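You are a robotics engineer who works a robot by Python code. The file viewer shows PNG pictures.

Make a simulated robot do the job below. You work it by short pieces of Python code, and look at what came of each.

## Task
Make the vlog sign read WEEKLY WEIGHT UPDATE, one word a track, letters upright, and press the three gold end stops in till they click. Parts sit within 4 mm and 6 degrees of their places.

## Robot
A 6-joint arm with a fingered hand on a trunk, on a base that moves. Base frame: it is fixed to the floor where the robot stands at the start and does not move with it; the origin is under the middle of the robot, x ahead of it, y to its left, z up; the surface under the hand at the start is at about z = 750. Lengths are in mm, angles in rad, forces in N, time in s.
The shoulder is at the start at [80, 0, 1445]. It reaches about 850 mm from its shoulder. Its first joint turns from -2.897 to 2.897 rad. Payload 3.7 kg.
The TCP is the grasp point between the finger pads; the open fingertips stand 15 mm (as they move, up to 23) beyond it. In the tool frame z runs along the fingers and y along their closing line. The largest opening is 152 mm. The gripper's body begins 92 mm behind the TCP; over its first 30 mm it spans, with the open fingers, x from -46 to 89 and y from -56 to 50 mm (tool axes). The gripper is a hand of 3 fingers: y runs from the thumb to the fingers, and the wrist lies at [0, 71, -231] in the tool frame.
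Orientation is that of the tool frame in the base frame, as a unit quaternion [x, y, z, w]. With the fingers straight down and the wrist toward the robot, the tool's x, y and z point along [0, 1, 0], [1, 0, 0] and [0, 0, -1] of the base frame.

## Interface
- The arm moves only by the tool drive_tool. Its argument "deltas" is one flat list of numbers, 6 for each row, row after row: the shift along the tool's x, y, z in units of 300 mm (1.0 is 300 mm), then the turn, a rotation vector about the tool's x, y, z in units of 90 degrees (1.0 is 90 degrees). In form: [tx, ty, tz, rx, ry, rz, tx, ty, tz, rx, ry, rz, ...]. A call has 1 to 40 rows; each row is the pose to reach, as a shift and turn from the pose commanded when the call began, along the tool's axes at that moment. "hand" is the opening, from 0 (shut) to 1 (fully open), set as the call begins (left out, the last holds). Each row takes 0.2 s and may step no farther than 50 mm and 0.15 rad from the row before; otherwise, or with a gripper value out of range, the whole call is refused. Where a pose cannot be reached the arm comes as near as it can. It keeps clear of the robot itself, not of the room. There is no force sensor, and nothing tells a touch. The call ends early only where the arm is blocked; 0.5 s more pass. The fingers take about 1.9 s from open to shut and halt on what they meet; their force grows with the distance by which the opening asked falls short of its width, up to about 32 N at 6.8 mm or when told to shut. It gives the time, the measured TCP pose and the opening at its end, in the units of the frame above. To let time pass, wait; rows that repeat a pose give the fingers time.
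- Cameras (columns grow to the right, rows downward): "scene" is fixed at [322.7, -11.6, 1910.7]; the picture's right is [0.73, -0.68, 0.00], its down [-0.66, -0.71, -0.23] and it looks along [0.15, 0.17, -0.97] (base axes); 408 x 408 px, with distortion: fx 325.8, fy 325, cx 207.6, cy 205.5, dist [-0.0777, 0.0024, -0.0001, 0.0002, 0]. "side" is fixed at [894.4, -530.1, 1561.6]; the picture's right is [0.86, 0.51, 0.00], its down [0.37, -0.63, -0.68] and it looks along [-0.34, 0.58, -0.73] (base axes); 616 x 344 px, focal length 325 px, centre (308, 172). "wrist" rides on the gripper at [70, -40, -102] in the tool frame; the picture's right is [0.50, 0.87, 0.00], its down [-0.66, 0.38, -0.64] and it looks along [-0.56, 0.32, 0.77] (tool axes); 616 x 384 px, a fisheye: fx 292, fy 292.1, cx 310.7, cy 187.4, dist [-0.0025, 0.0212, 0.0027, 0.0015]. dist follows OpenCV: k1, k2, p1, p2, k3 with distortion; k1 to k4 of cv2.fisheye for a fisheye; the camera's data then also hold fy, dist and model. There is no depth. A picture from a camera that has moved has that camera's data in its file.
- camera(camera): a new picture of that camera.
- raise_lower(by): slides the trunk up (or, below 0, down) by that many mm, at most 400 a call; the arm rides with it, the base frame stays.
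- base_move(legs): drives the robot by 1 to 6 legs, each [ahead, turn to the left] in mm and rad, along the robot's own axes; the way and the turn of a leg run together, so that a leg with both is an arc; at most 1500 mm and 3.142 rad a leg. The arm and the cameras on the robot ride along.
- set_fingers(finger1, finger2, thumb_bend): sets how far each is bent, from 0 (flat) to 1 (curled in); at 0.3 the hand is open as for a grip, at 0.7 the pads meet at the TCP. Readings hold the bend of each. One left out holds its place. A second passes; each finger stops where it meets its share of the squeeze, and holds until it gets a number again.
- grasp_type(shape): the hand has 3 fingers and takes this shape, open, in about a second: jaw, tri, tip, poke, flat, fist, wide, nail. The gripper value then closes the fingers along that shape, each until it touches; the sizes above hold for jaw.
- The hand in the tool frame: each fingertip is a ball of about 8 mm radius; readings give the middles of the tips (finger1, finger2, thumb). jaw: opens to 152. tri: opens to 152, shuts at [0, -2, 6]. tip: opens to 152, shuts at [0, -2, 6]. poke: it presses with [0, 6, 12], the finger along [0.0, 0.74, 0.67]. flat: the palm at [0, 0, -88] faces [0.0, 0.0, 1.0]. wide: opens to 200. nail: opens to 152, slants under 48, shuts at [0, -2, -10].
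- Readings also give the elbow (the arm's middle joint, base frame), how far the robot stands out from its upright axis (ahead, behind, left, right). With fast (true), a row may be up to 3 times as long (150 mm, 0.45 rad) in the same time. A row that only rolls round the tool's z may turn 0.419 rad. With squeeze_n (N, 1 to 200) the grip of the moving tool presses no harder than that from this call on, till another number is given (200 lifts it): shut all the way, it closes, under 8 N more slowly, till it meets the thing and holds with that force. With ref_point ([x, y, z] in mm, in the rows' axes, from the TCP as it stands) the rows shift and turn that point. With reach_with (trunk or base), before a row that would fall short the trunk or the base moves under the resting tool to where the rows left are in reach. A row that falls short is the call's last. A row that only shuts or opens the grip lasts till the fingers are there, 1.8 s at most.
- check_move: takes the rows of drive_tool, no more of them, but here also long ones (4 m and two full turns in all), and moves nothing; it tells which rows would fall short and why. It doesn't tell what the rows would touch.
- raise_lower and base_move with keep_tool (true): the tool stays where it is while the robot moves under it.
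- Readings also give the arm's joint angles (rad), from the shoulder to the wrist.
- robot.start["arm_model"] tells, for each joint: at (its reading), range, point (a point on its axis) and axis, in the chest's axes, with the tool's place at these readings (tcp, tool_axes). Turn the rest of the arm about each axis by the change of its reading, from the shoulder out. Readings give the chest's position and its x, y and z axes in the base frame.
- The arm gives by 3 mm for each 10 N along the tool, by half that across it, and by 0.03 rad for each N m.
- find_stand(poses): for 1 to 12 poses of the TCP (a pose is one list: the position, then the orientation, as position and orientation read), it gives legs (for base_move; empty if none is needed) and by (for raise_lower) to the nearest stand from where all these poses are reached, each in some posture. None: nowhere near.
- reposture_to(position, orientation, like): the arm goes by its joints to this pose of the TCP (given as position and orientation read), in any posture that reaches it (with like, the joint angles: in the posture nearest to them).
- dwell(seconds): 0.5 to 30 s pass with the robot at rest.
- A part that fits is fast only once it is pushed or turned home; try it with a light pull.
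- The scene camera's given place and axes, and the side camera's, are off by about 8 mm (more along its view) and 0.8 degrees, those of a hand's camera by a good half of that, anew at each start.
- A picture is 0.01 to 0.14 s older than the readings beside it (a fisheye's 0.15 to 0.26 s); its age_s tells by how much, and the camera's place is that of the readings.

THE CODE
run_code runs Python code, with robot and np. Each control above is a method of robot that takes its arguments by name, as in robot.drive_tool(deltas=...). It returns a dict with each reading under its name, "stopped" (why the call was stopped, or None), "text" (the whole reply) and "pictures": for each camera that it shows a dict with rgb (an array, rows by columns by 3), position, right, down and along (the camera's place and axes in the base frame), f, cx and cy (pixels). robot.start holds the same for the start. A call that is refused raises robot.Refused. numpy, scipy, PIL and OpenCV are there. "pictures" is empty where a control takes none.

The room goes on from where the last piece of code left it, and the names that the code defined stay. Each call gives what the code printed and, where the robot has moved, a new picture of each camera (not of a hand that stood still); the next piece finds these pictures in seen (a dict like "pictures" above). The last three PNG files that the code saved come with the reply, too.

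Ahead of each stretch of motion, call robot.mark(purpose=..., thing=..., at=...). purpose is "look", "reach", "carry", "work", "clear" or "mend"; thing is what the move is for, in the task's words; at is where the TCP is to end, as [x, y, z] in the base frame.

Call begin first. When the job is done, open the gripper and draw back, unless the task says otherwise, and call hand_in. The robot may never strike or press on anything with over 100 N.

Request:
begin()

```text
The code runs in /workdir/runs/start0.
time: 0.0
position: [188.0, 463.0, 988.7]
orientation: [0.707, 0.708, 0.0, 0.001]
grip_width: 151.8
shape: jaw
bend: [0.3, 0.3, 0.3]
fingertips: [[72.9, 41.7, 6.2], [-72.9, 42.6, 6.1], [0.4, -83.9, 5.8]]
joint angles: [-1.201, 0.646, 0.0, 1.155, 0.712, -1.983, 1.436]
elbow: [161.1, 219.2, 1195.2]
trunk travel left (down, up): [-805.0, 35.0]
robot x, y, heading: [0.5, 0.5, -0.001]
stands out: [314.0, 268.0, 558.0, 304.0]
chest position: [0.8, 0.5, 1445.0]
chest axes: [[1.0, 0.0, 0.0], [0.0, 1.0, -0.0002], [0.0, 0.0002, 1.0]]
at 0 s; pictures: scene, wrist, side
```

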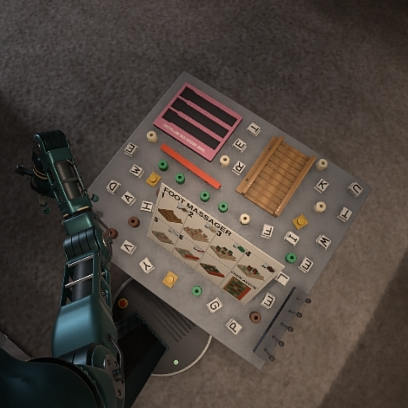

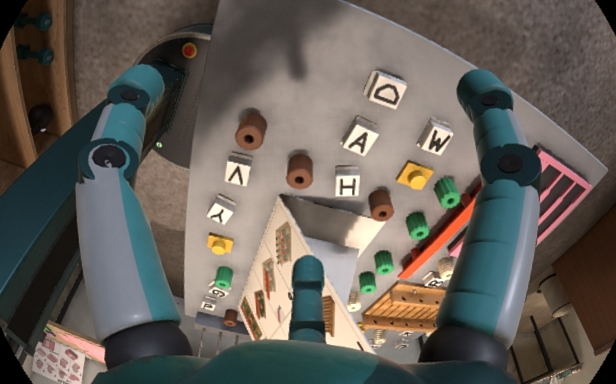

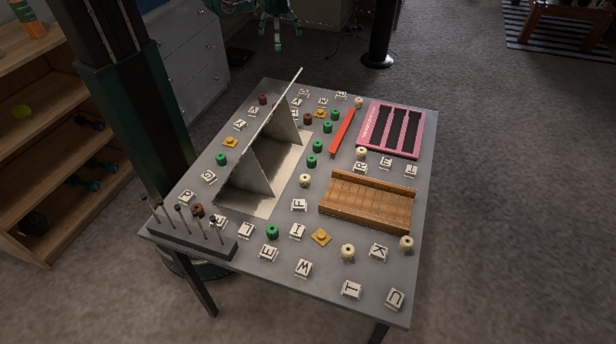

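```python
from PIL import Image
import cv2, json
S=robot.start
print(S.keys())
for k,v in S['pictures'].items():
    print(k,{a:(b if a!='rgb' else b.shape) for a,b in v.items()})
print(S['arm_model'])
print(S['text'])
def save(im,name,s=3,box=None):
    if box: im=im[box[1]:box[3],box[0]:box[2]]
    Image.fromarray(cv2.resize(im,None,fx=s,fy=s,interpolation=cv2.INTER_CUBIC)).save(name)
save(S['pictures']['scene']['rgb'],'a.png',5,(80,60,380,380))
save(S['pictures']['side']['rgb'],'b.png',5,(130,60,450,340))
save(S['pictures']['wrist']['rgb'],'c.png',2.5)
```

```text
dict_keys(['stopped', 'text', 'time', 'position', 'orientation', 'grip_width', 'shape', 'bend', 'fingertips', 'joint angles', 'elbow', 'trunk travel left (down, up)', 'robot x, y, heading', 'stands out', 'chest position', 'chest axes', 'pictures', 'arm_model'])
scene {'position': array([ 322.7,  -11.6, 1910.7]), 'right': array([ 0.7317, -0.6817,  0.    ]), 'down': array([-0.6641, -0.7128, -0.2257]), 'along': array([ 0.1539,  0.1652, -0.9742]), 'f': 325.8, 'cx': 207.6, 'cy': 205.5, 'fy': 325.0, 'dist': array([-0.0777,  0.0024, -0.0001,  0.0002,  0.    ]), 'model': 'radial', 'age_s': 0.087, 'rgb': (408, 408, 3)}
wrist {'position': array([ 148.3,  532.5, 1091.1]), 'right': array([8.670e-01, 4.983e-01, 7.000e-04]), 'down': array([ 0.3808, -0.6633,  0.6442]), 'along': array([ 0.3215, -0.5583, -0.7649]), 'f': 292.0, 'cx': 310.7, 'cy': 187.4, 'fy': 292.1, 'dist': array([-0.0025,  0.0212,  0.0027,  0.0015]), 'model': 'fisheye', 'age_s': 0.206, 'rgb': (384, 616, 3)}
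side {'position': array([ 894.4, -530.1, 1561.6]), 'right': array([0.8624, 0.5062, 0.    ]), 'down': array([ 0.372 , -0.6337, -0.6783]), 'along': array([-0.3433,  0.5849, -0.7348]), 'f': 324.9, 'cx': 308.0, 'cy': 172.0, 'age_s': 0.105, 'rgb': (344, 616, 3)}
{'at': [-1.20148, 0.64577, 0.0, 1.15488, 0.71262, -1.98304, 1.43606], 'range': [[-2.86234, 2.86234], [-1.15192, 2.16421], [0.0, 0.0], [0.03491, 2.56563], [-2.86234, 2.86234], [-2.00713, 0.95993], [-3.00197, 3.00197]], 'point': [[80.0, -0.2, 98.3], [80.0, -0.2, 0.1], [102.3, 57.2, -81.7], [164.3, 217.5, -251.4], [196.6, 300.9, -266.4], [259.1, 462.5, -225.9], [214.2, 462.5, -279.5]], 'axis': [[0.0, 0.0002, -1.0], [0.9326, -0.361, -0.0001], [0.0, 0.0, 0.0], [0.9326, -0.361, -0.0001], [0.3515, 0.908, 0.228], [0.7594, -0.1341, -0.6367], [-0.6425, -0.0001, -0.7663]], 'slides': [False, False, False, False, False, False, False], 'tcp': [188.5, 462.5, -456.5], 'tool_axes': [[-0.0003, 1.0, 0.0001], [1.0, 0.0003, 0.0004], [0.0004, 0.0001, -1.0]]}
time: 0.0
position: [188.0, 463.0, 988.7]
orientation: [0.707, 0.708, 0.0, 0.001]
grip_width: 151.8
shape: jaw
bend: [0.3, 0.3, 0.3]
fingertips: [[72.9, 41.7, 6.2], [-72.9, 42.6, 6.1], [0.4, -83.9, 5.8]]
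joint angles: [-1.201, 0.646, 0.0, 1.155, 0.712, -1.983, 1.436]
elbow: [161.1, 219.2, 1195.2]
trunk travel left (down, up): [-805.0, 35.0]
robot x, y, heading: [0.5, 0.5, -0.001]
stands out: [314.0, 268.0, 558.0, 304.0]
chest position: [0.8, 0.5, 1445.0]
chest axes: [[1.0, 0.0, 0.0], [0.0, 1.0, -0.0002], [0.0, 0.0002, 1.0]]
at 0 s; pictures: a.png, b.png, c.png
```

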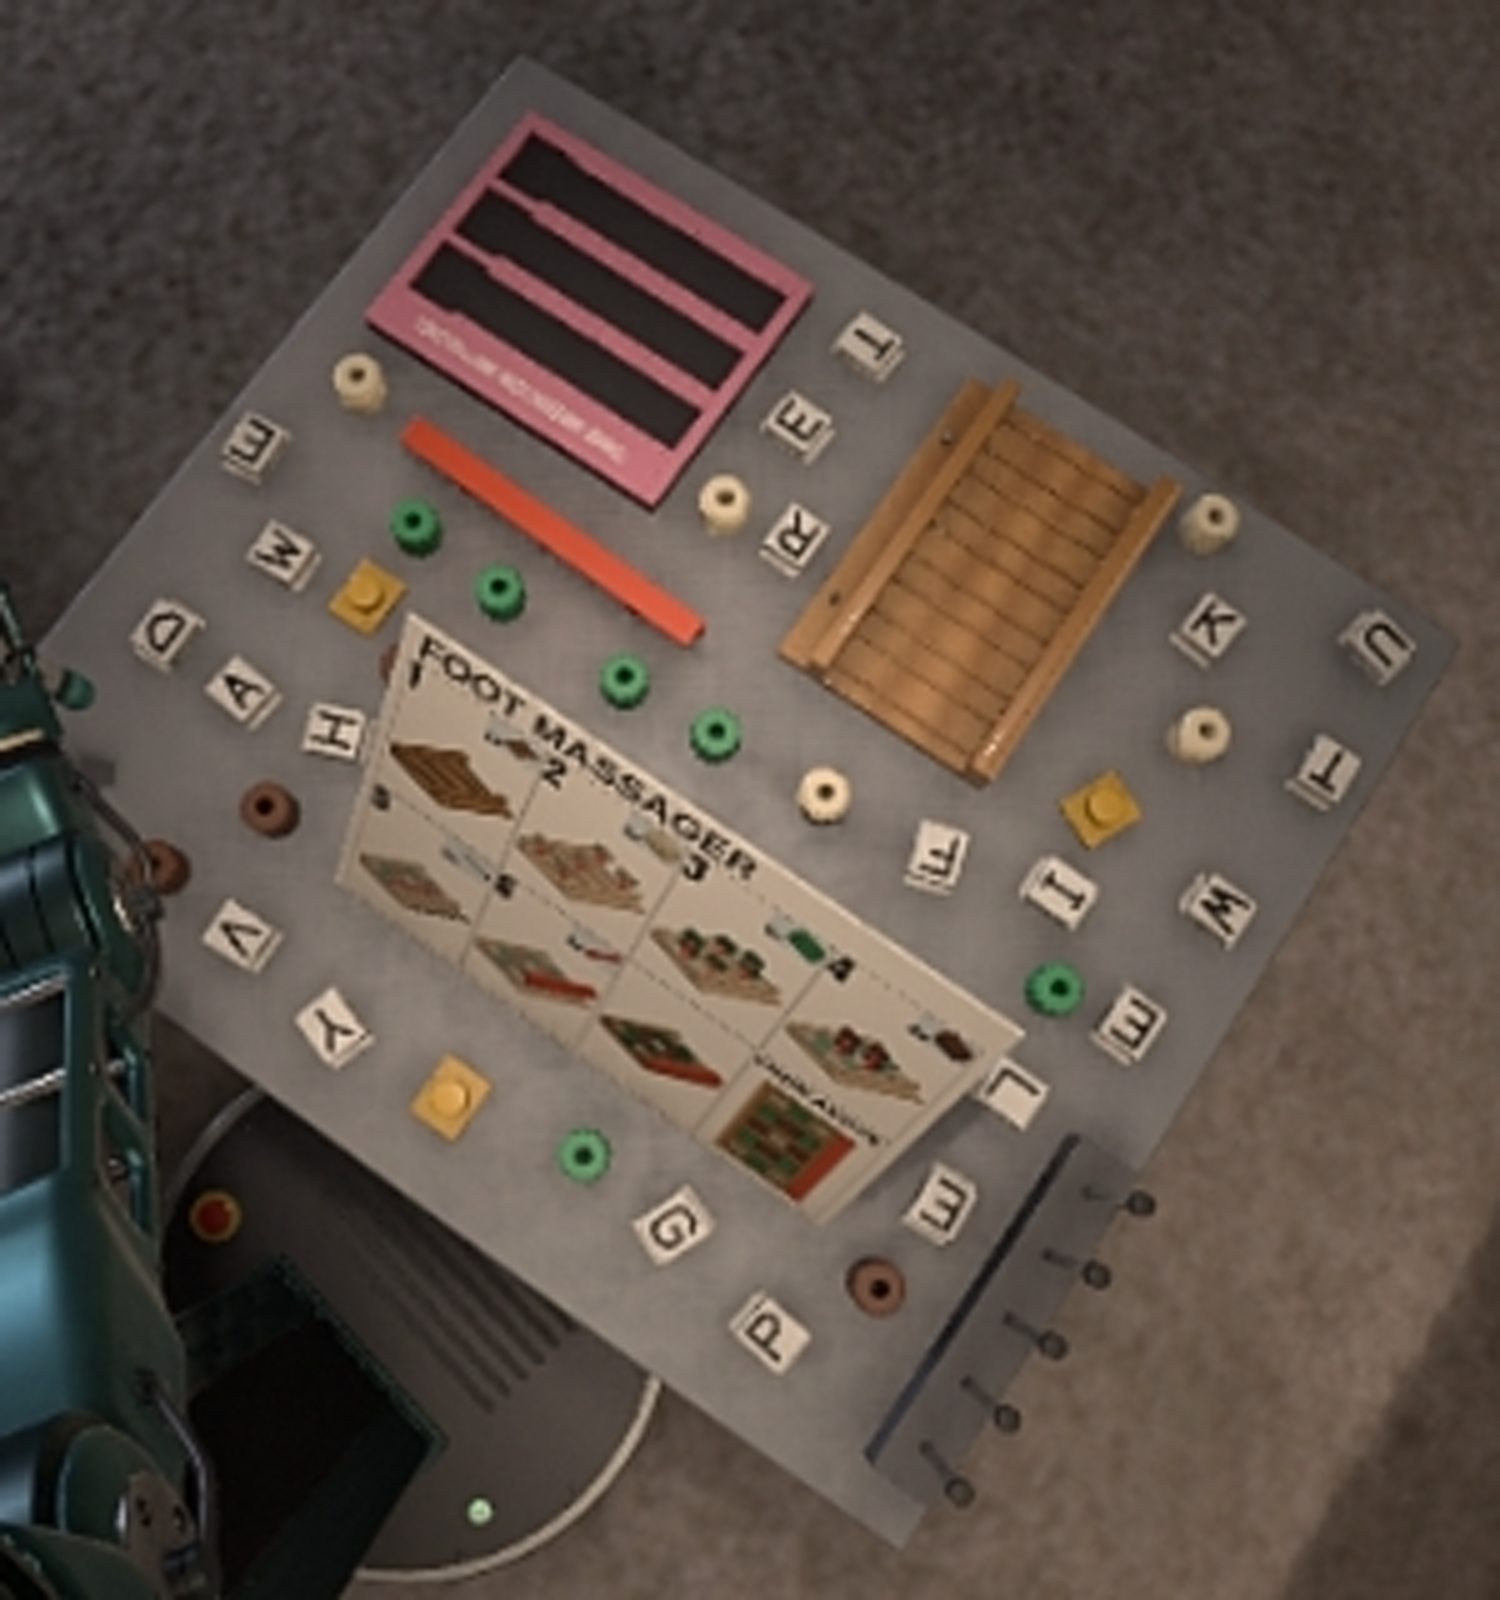

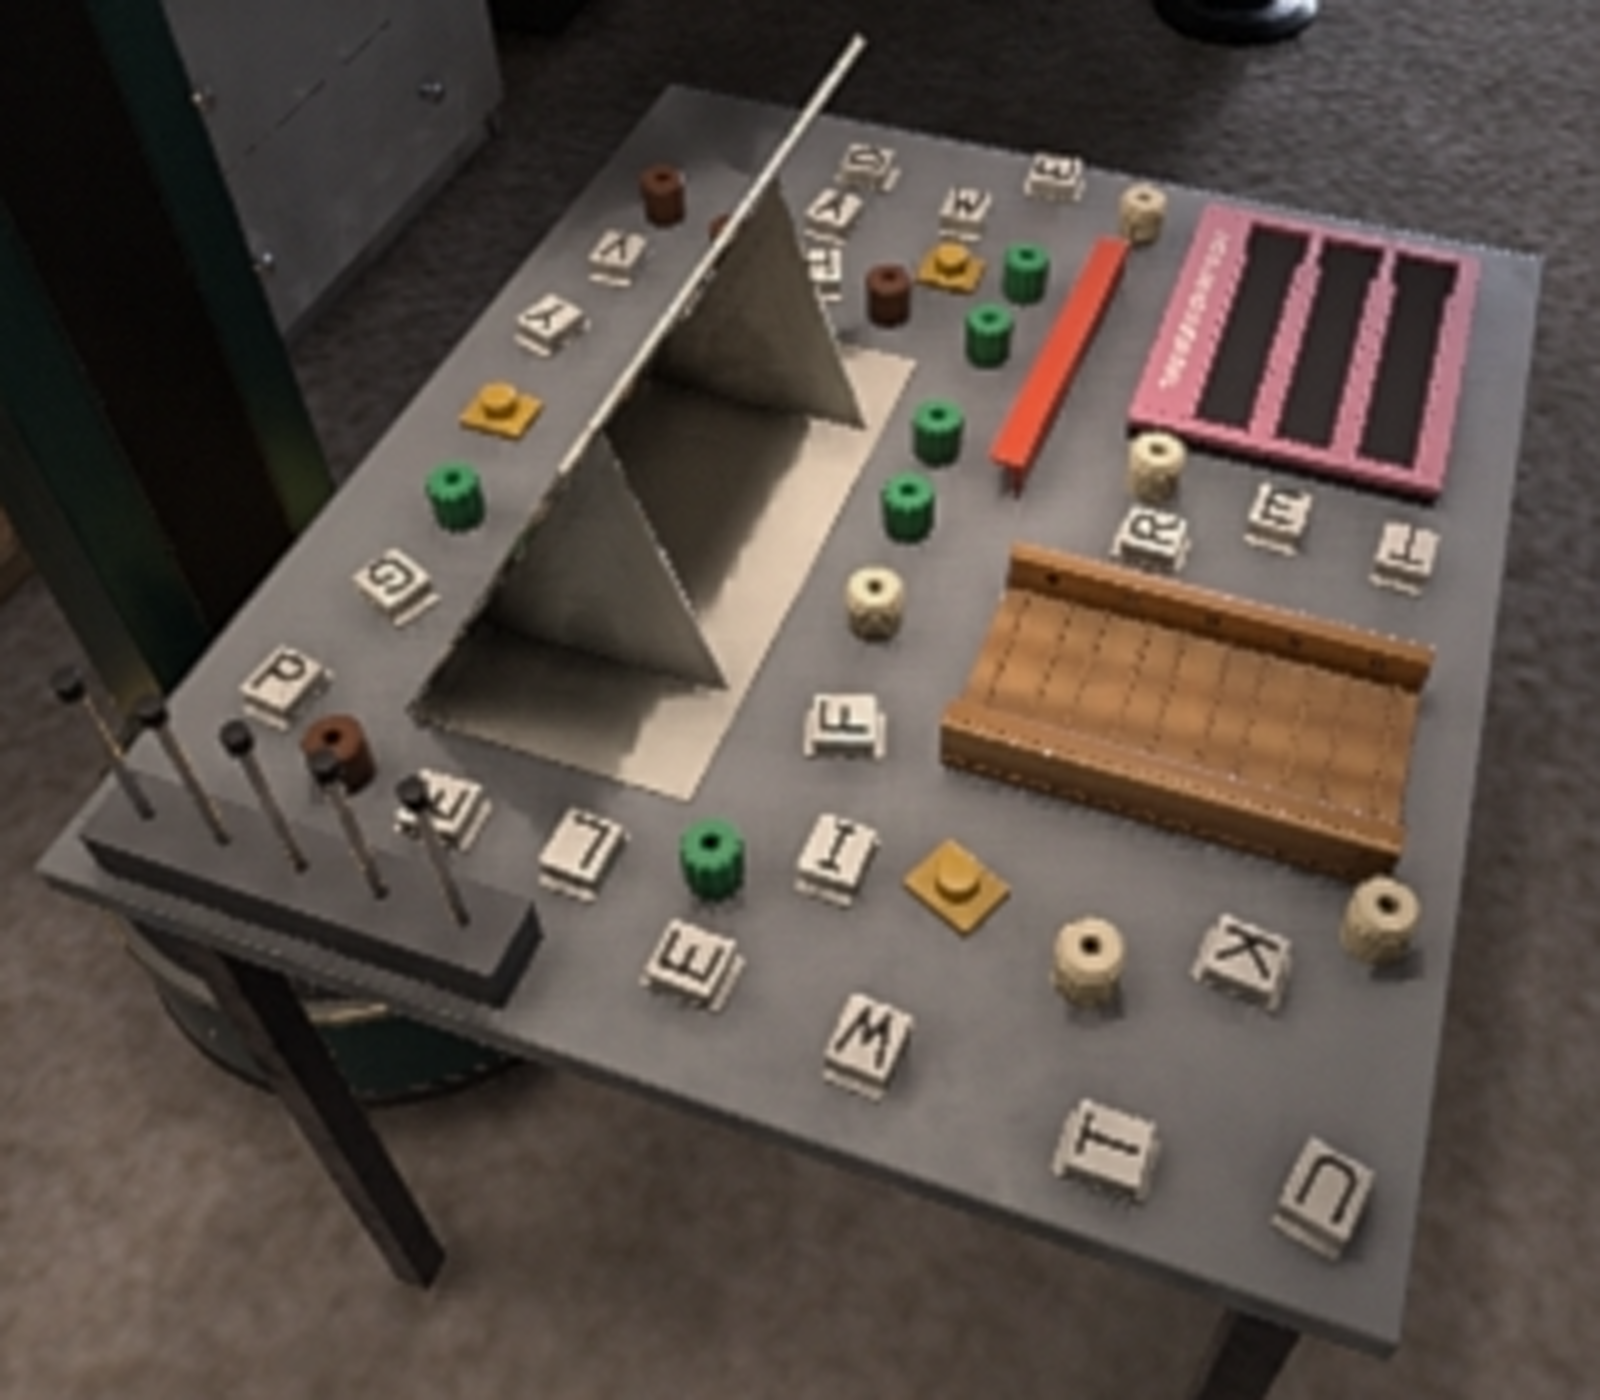

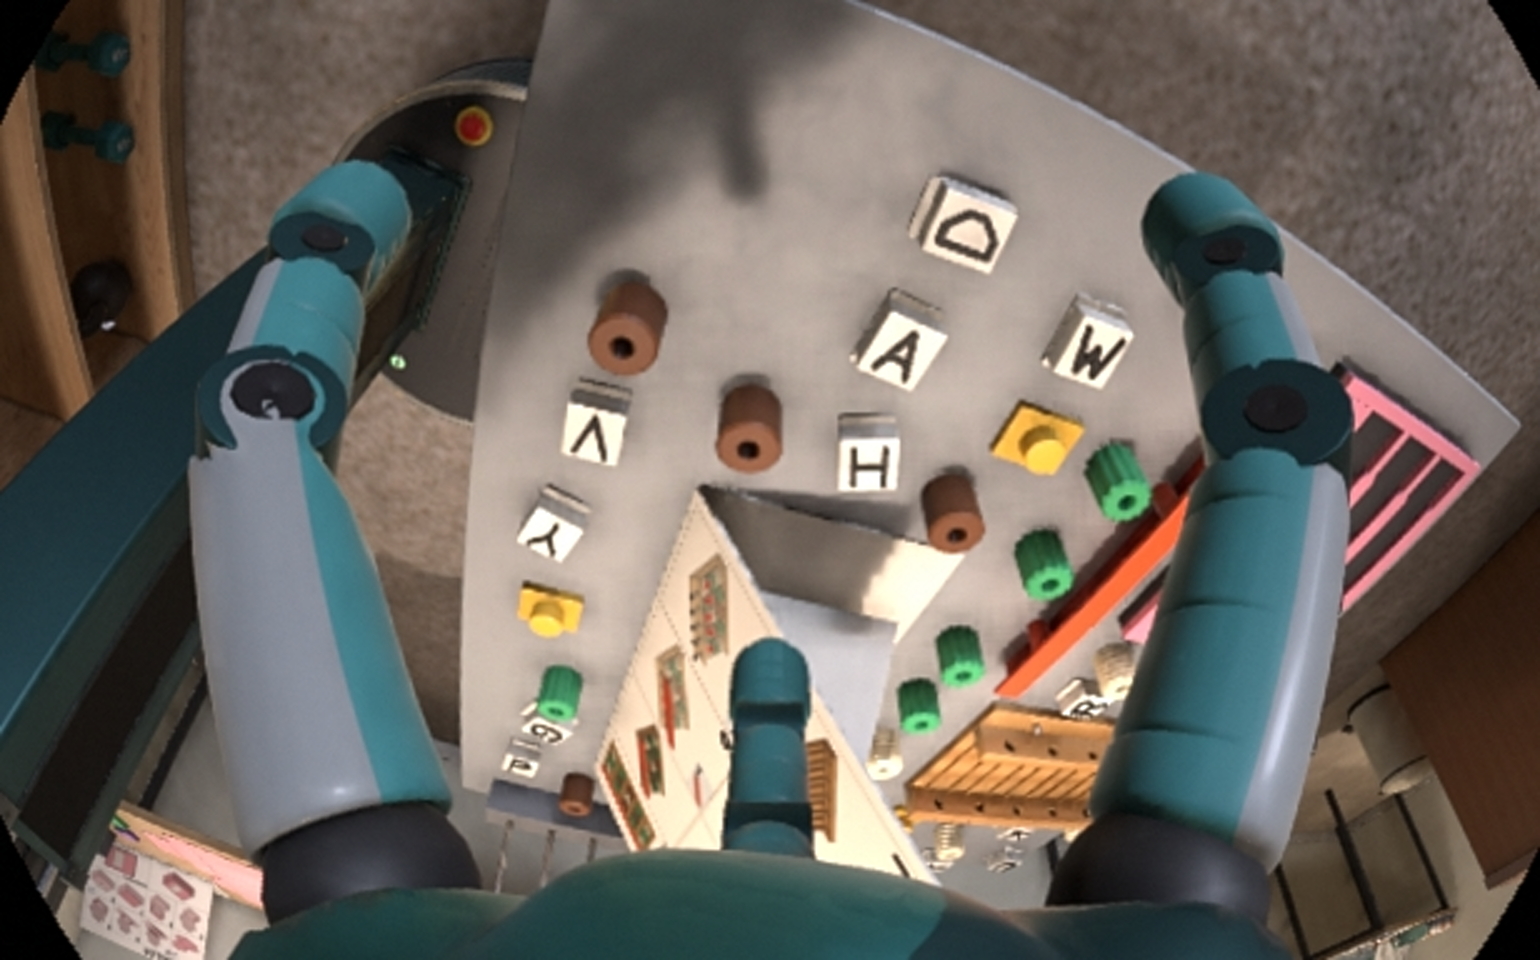

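```python
from scipy.spatial.transform import Rotation as Rot
def camR(c): return np.array([c['right'],c['down'],c['along']])
def proj(c,P):
    P=np.asarray(P,float); sh=P.shape[:-1]; P=P.reshape(-1,3)
    q=(P-c['position'])@camR(c).T
    f=c['f']; fy=c.get('fy',f); m=c.get('model')
    if m=='fisheye':
        r=np.hypot(q[:,0],q[:,1])+1e-12; th=np.arctan2(r,q[:,2]); k=c['dist']
        td=th*(1+k[0]*th**2+k[1]*th**4+k[2]*th**6+k[3]*th**8)
        x=q[:,0]/r*td; y=q[:,1]/r*td
    else:
        x=q[:,0]/q[:,2]; y=q[:,1]/q[:,2]
        if m=='radial':
            k1,k2,p1,p2,k3=c['dist']; r2=x*x+y*y; d=1+k1*r2+k2*r2**2+k3*r2**3
            x,y=x*d+2*p1*x*y+p2*(r2+2*x*x), y*d+p1*(r2+2*y*y)+2*p2*x*y
    return np.stack([f*x+c['cx'],fy*y+c['cy']],-1).reshape(sh+(2,))
def ray(c,uv):
    uv=np.asarray(uv,float).reshape(-1,2)
    f=c['f']; fy=c.get('fy',f); m=c.get('model')
    x=(uv[:,0]-c['cx'])/f; y=(uv[:,1]-c['cy'])/fy
    if m=='fisheye':
        td=np.hypot(x,y)+1e-12; th=td.copy(); k=c['dist']
        for _ in range(30): th=td/(1+k[0]*th**2+k[1]*th**4+k[2]*th**6+k[3]*th**8)
        d=np.stack([x/td*np.sin(th),y/td*np.sin(th),np.cos(th)],-1)
    else:
        if m=='radial':
            k1,k2,p1,p2,k3=c['dist']; x0,y0=x.copy(),y.copy()
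            for _ in range(30):
                r2=x*x+y*y; dd=1+k1*r2+k2*r2**2+k3*r2**3
                x,y=(x0-2*p1*x*y-p2*(r2+2*x*x))/dd,(y0-p1*(r2+2*y*y)-2*p2*x*y)/dd
        d=np.stack([x,y,np.ones_like(x)],-1); d/=np.linalg.norm(d,axis=1)[:,None]
    return d@camR(c)
def hit(c,uv,z):
    d=ray(c,uv); t=(z-c['position'][2])/d[:,2]
    return np.squeeze(c['position']+d*t[:,None])
def rect(c,z,x0,x1,y0,y1,s,grid=None):
    # picture: up=+x, left=+y
    xs=x1-(np.arange(int((x1-x0)*s))+.5)/s; ys=y1-(np.arange(int((y1-y0)*s))+.5)/s
    X,Y=np.meshgrid(xs,ys,indexing='ij')
    uv=proj(c,np.stack([X,Y,np.full_like(X,z)],-1)).astype(np.float32)
    im=cv2.remap(np.ascontiguousarray(c['rgb']),uv[...,0],uv[...,1],cv2.INTER_CUBIC)
    if grid:
        for x in np.arange(np.ceil(x0/grid)*grid,x1,grid):
            r=int((x1-x)*s); cv2.line(im,(0,r),(12,r),(0,255,255),1); cv2.putText(im,str(int(x)),(14,r+4),0,.45,(0,255,255),1)
            for y in np.arange(np.ceil(y0/grid)*grid,y1,grid):
                cv2.circle(im,(int((y1-y)*s),r),1,(0,255,255),-1)
        for y in np.arange(np.ceil(y0/grid)*grid,y1,grid):
            r=int((y1-y)*s); cv2.line(im,(r,0),(r,12),(0,255,255),1); cv2.putText(im,str(int(y)),(r-14,26),0,.45,(0,255,255),1)
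    return im
P0=S['pictures']
Image.fromarray(rect(P0['scene'],765,100,950,-480,580,1.6,50)).save('a.png')
Image.fromarray(rect(P0['side'],765,100,950,-480,580,1.6,50)).save('b.png')
save(P0['wrist']['rgb'],'c.png',10,(10,305,130,384))
```

```text
at 0 s; pictures: a.png, b.png, c.png
```

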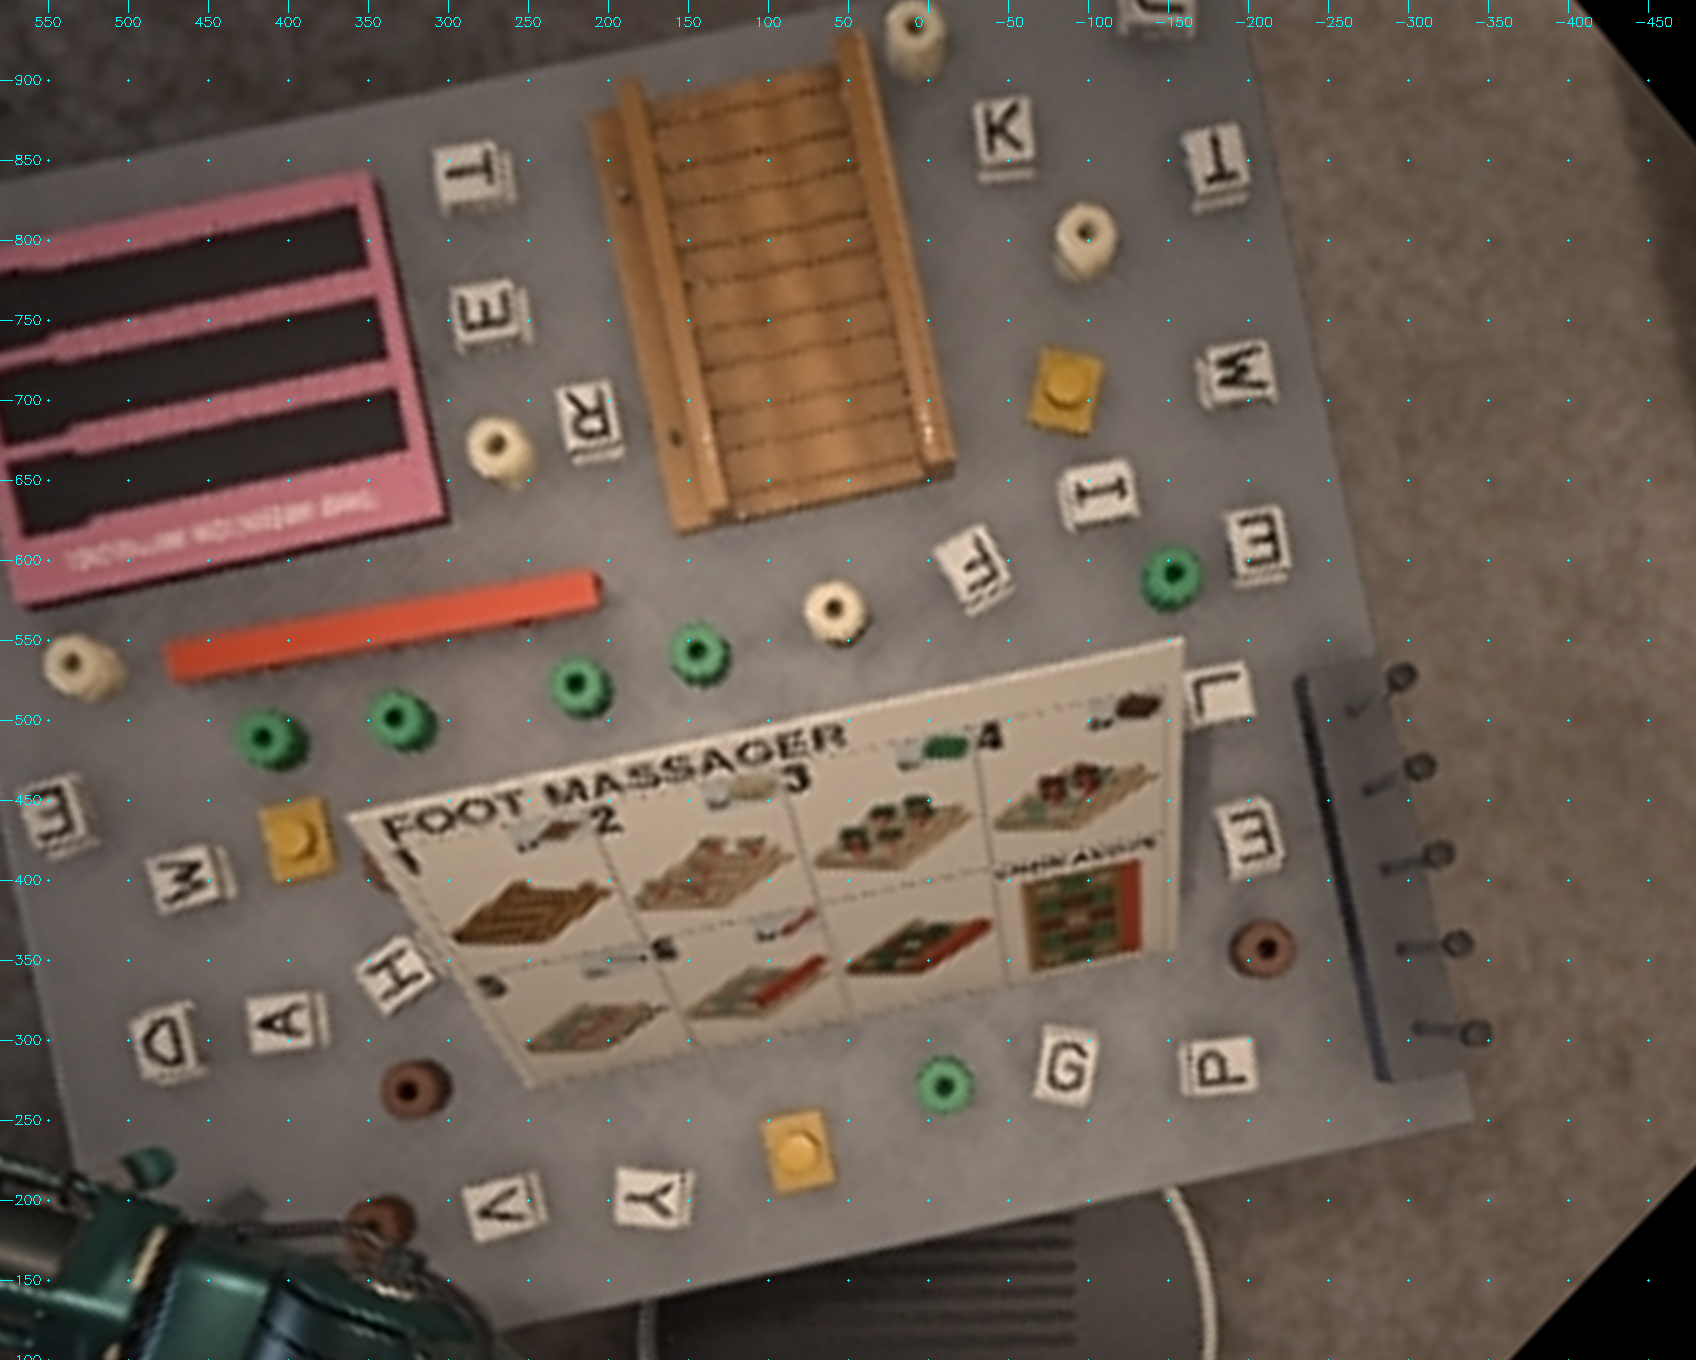

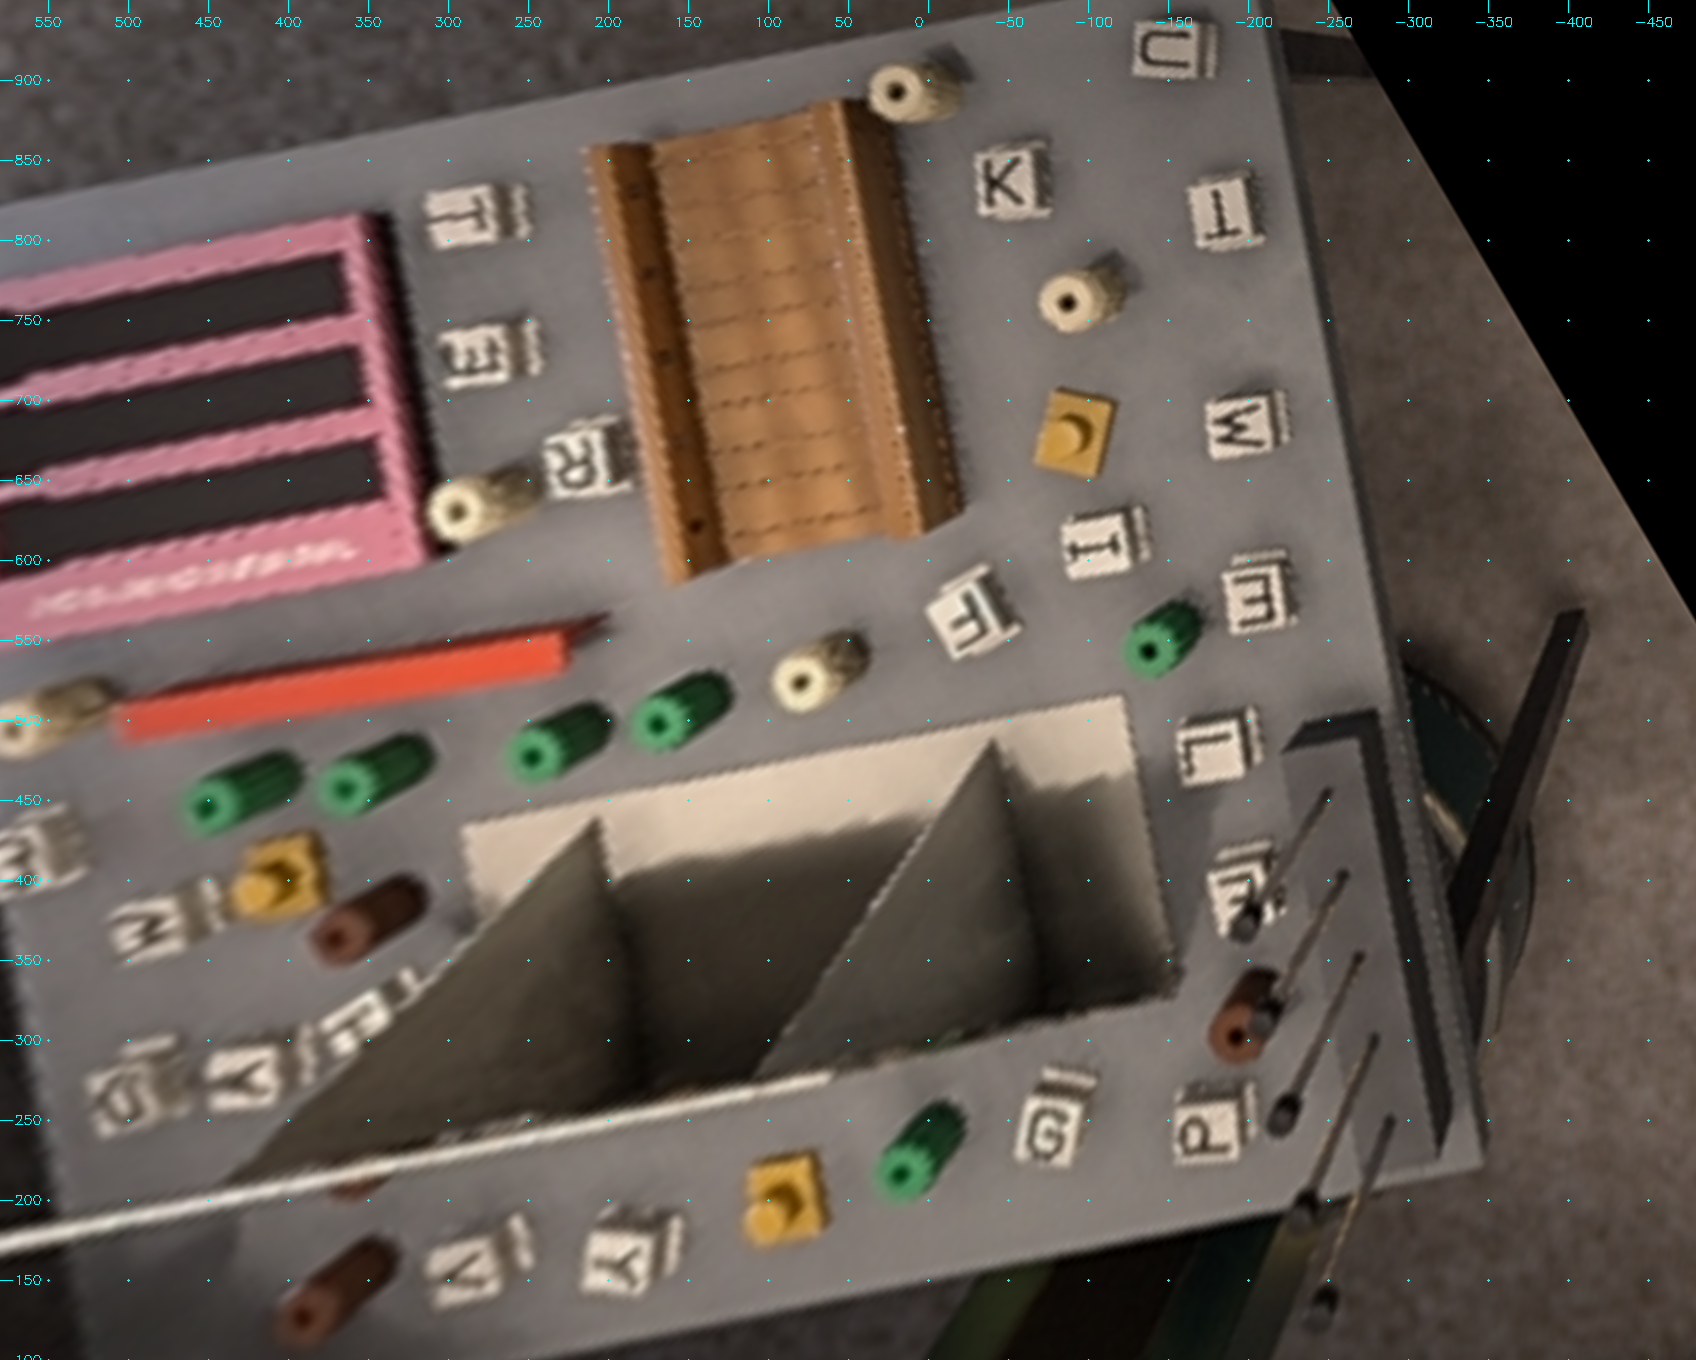

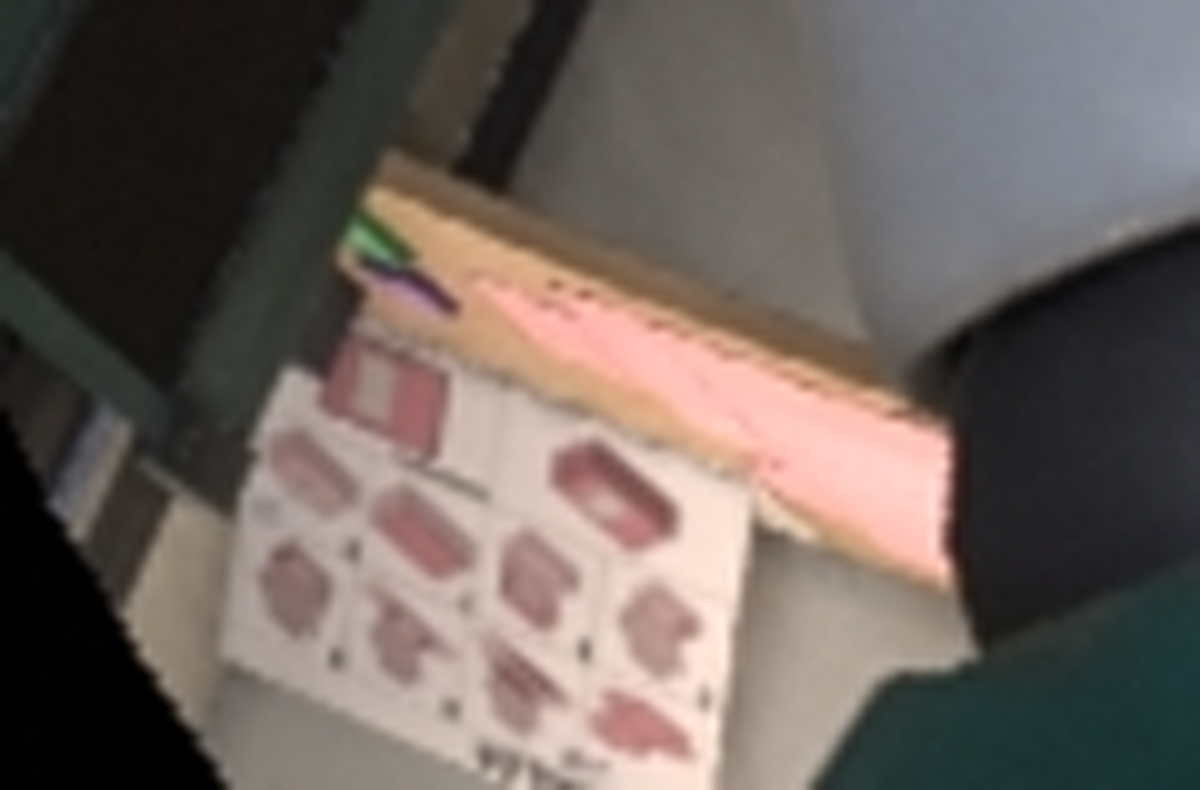

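```python
from scipy.optimize import least_squares
def sc(p): return (80+(p[0]+.5)/5-.5,60+(p[1]+.5)/5-.5)
def sd(p): return (130+(p[0]+.5)/5-.5,60+(p[1]+.5)/5-.5)
def wr(p): return ((p[0]+.5)/2.5-.5,(p[1]+.5)/2.5-.5)
F={ 'c1':((357,375),(1143,197),None,'c'),'g1':((414,521),(1027,255),(1127,501),'g'),'g2':((499,590),(989,317),(1048,585),'g'),
'g3':((624,677),(938,414),(963,675),'g'),'g4':((716,733),(908,489),(921,722),'g'),'c2':((825,792),(875,587),(883,768),'c'),
'c3':((725,498),(1158,450),None,'c'),'c4':((1215,516),(1387,904),None,'c'),'c5':((1206,732),(1089,945),None,'c'),
'g5':((1059,988),(710,842),None,'g'),'b1':((879,1289),(333,738),(578,806),'b'),'g6':((584,1156),(452,477),(556,710),'g'),
'b2':((264,807),None,(748,450),'b'),'b3':(None,(661,178),(622,347),'b'),'b4':(None,(889,275),(957,535),'b'),
'tFL':((521,54),(1541,256),(1519,426),'t'),'tFR':((1460,640),(1395,1340),None,'t'),'tNR':((903,1548),(38,868),None,'t'),
'sFL':((531,113),(1481,259),(1480,466),'s'),'sFR':((813,287),(1443,487),None,'s'),'sNR':((655,503),(1130,420),None,'s'),'sNL':((366,318),(1208,206),(1343,370),'s'),
'A':((243,690),(833,207),(899,355),'l'),'H':((334,730),None,(868,466),'l'),'V':((240,936),(616,250),(593,437),'l'),'Y':((332,1028),(548,316),(547,537),'l'),
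'W1':((279,553),(966,203),(1093,353),'l'),'D':((165,633),(866,160),(968,234),'l'),'I':((1064,890),(836,849),None,'l'),'K':((1213,624),(1247,951),None,'l'),
'U':((1385,644),(1329,1187),None,'l'),'G':((673,1226),(392,577),(548,730),'l'),'T2':((1329,767),(1109,1136),None,'l'),
'cardL':((410,614),(860,38),None,'k'),'cardR':((1024,1033),(563,467),None,'k'),
'rod1':((1140,1203),(414,792),None,'r'),'rod2':((1097,1274),(326,767),None,'r'),'rod3':((1052,1345),(236,738),None,'r'),'rod4':((1006,1418),(150,712),None,'r'),'rod5':((959,1492),(68,687),None,'r')}
def adj(c,p):
    c=dict(c); R=Rot.from_rotvec(p[3:6]).as_matrix()
    for k in('right','down','along'): c[k]=R@c[k]
    c['position']=c['position']+p[:3]; return c
names=list(F); groups=sorted({v[3] for v in F.values()})
z0=dict(c=790,g=790,b=790,t=750,s=762,l=770,k=980,r=900)
def unpack(x):
    cams=[adj(P0[n],x[6*i:6*i+6]) for i,n in enumerate(('scene','side','wrist'))]
    zs=dict(zip(groups,x[18:18+len(groups)])); xy=x[18+len(groups):].reshape(-1,2)
    return cams,zs,{n:np.r_[xy[i],zs[F[n][3]]] for i,n in enumerate(names)}
def res(x):
    cams,zs,pts=unpack(x); r=[]
    for n in names:
        for c,o,fn in zip(cams,F[n][:3],(sc,sd,wr)):
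            if o: r+=list((proj(c,pts[n])-fn(o))/0.4)
    for i,(a,b) in enumerate(((8,.012),(8,.012),(3,.006))):
        r+=list(x[6*i:6*i+3]/a)+list(x[6*i+3:6*i+6]/b)
    r.append((zs['t']-750)/3)
    return np.array(r)
x0=np.r_[np.zeros(18),[z0[g] for g in groups],np.concatenate([(hit(P0['scene'],sc(F[n][0]),z0[F[n][3]]) if F[n][0] else hit(P0['side'],sd(F[n][1]),z0[F[n][3]]))[:2] for n in names])]
o=least_squares(res,x0,loss='soft_l1',x_scale='jac')
np.set_printoptions(precision=3,suppress=True,linewidth=160)
cams,zs,pts=unpack(o.x); print(o.x[:18].reshape(3,6),zs,np.sqrt(np.mean(o.fun**2)))
for n in names: print(n,pts[n].round(1))
Image.fromarray(rect(cams[0],zs['l'],100,1000,-380,660,1.6,50)).save('a.png')
Image.fromarray(np.vstack([np.rot90(rect(cams[i],zs['s'],540,860,260,660,2.5),2) for i in (0,1)])).save('b.png')
save(P0['wrist']['rgb'],'c.png',8,(310,55,480,225))
```

```text
[[-4.503  0.152 -0.06  -0.005  0.013 -0.022]
 [ 1.111 -1.452 -4.423 -0.011 -0.003 -0.005]
 [ 0.401  0.18   0.675 -0.007  0.004  0.008]] {'b': np.float64(788.1511420365829), 'c': np.float64(786.8405588869666), 'g': np.float64(787.9850034700754), 'k': np.float64(1013.7990390070753), 'l': np.float64(769.6166716279821), 'r': np.float64(908.0578714007415), 's': np.float64(767.5288369215444), 't': np.float64(749.89423843185)} 0.689375767373959
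c1 [521.8 511.  786.8]
g1 [474.9 396.3 788. ]
g2 [484.5 314.  788. ]
g3 [503.1 203.9 788. ]
g4 [520.9 130.4 788. ]
c2 [545.5  45.5 786.8]
c3 [649.6 249.4 786.8]
c4 [898.4 -11.3 786.8]
c5 [ 770.8 -113.7  786.8]
g5 [ 562.6 -162.1  788. ]
b1 [ 332.8 -213.4  788.2]
g6 [251.7 -14.4 788. ]
b2 [256.8 312.9 788.2]
b3 [172.2 337.9 788.2]
b4 [396.8 319.7 788.2]
tFL [813.9 646.4 749.9]
tFR [ 977.3 -207.4  749.9]
tNR [ 222.8 -351.2  749.9]
sFL [776.7 592.6 767.5]
sFR [826.6 330.4 767.5]
sNR [614.6 287.2 767.5]
sNL [559.8 551.3 767.5]
A [300.2 394.7 769.6]
H [328.9 324.6 769.6]
V [182.1 262.2 769.6]
Y [184.8 168.5 769.6]
W1 [390.3 454.2 769.6]
D [288.8 468.1 769.6]
I [ 619.  -121.   769.6]
K [842.8 -65.1 769.6]
U [ 924.6 -164.5  769.6]
G [262.2 -90.7 769.6]
T2 [ 822.2 -195.   769.6]
cardL [ 403.7  273.  1013.8]
cardR [ 482.  -134.2 1013.8]
rod1 [ 476.9 -267.9  908.1]
rod2 [ 429.3 -277.9  908.1]
rod3 [ 379.7 -287.2  908.1]
rod4 [ 330.7 -296.8  908.1]
rod5 [ 281.9 -306.2  908.1]
at 0 s; pictures: a.png, b.png, c.png
```

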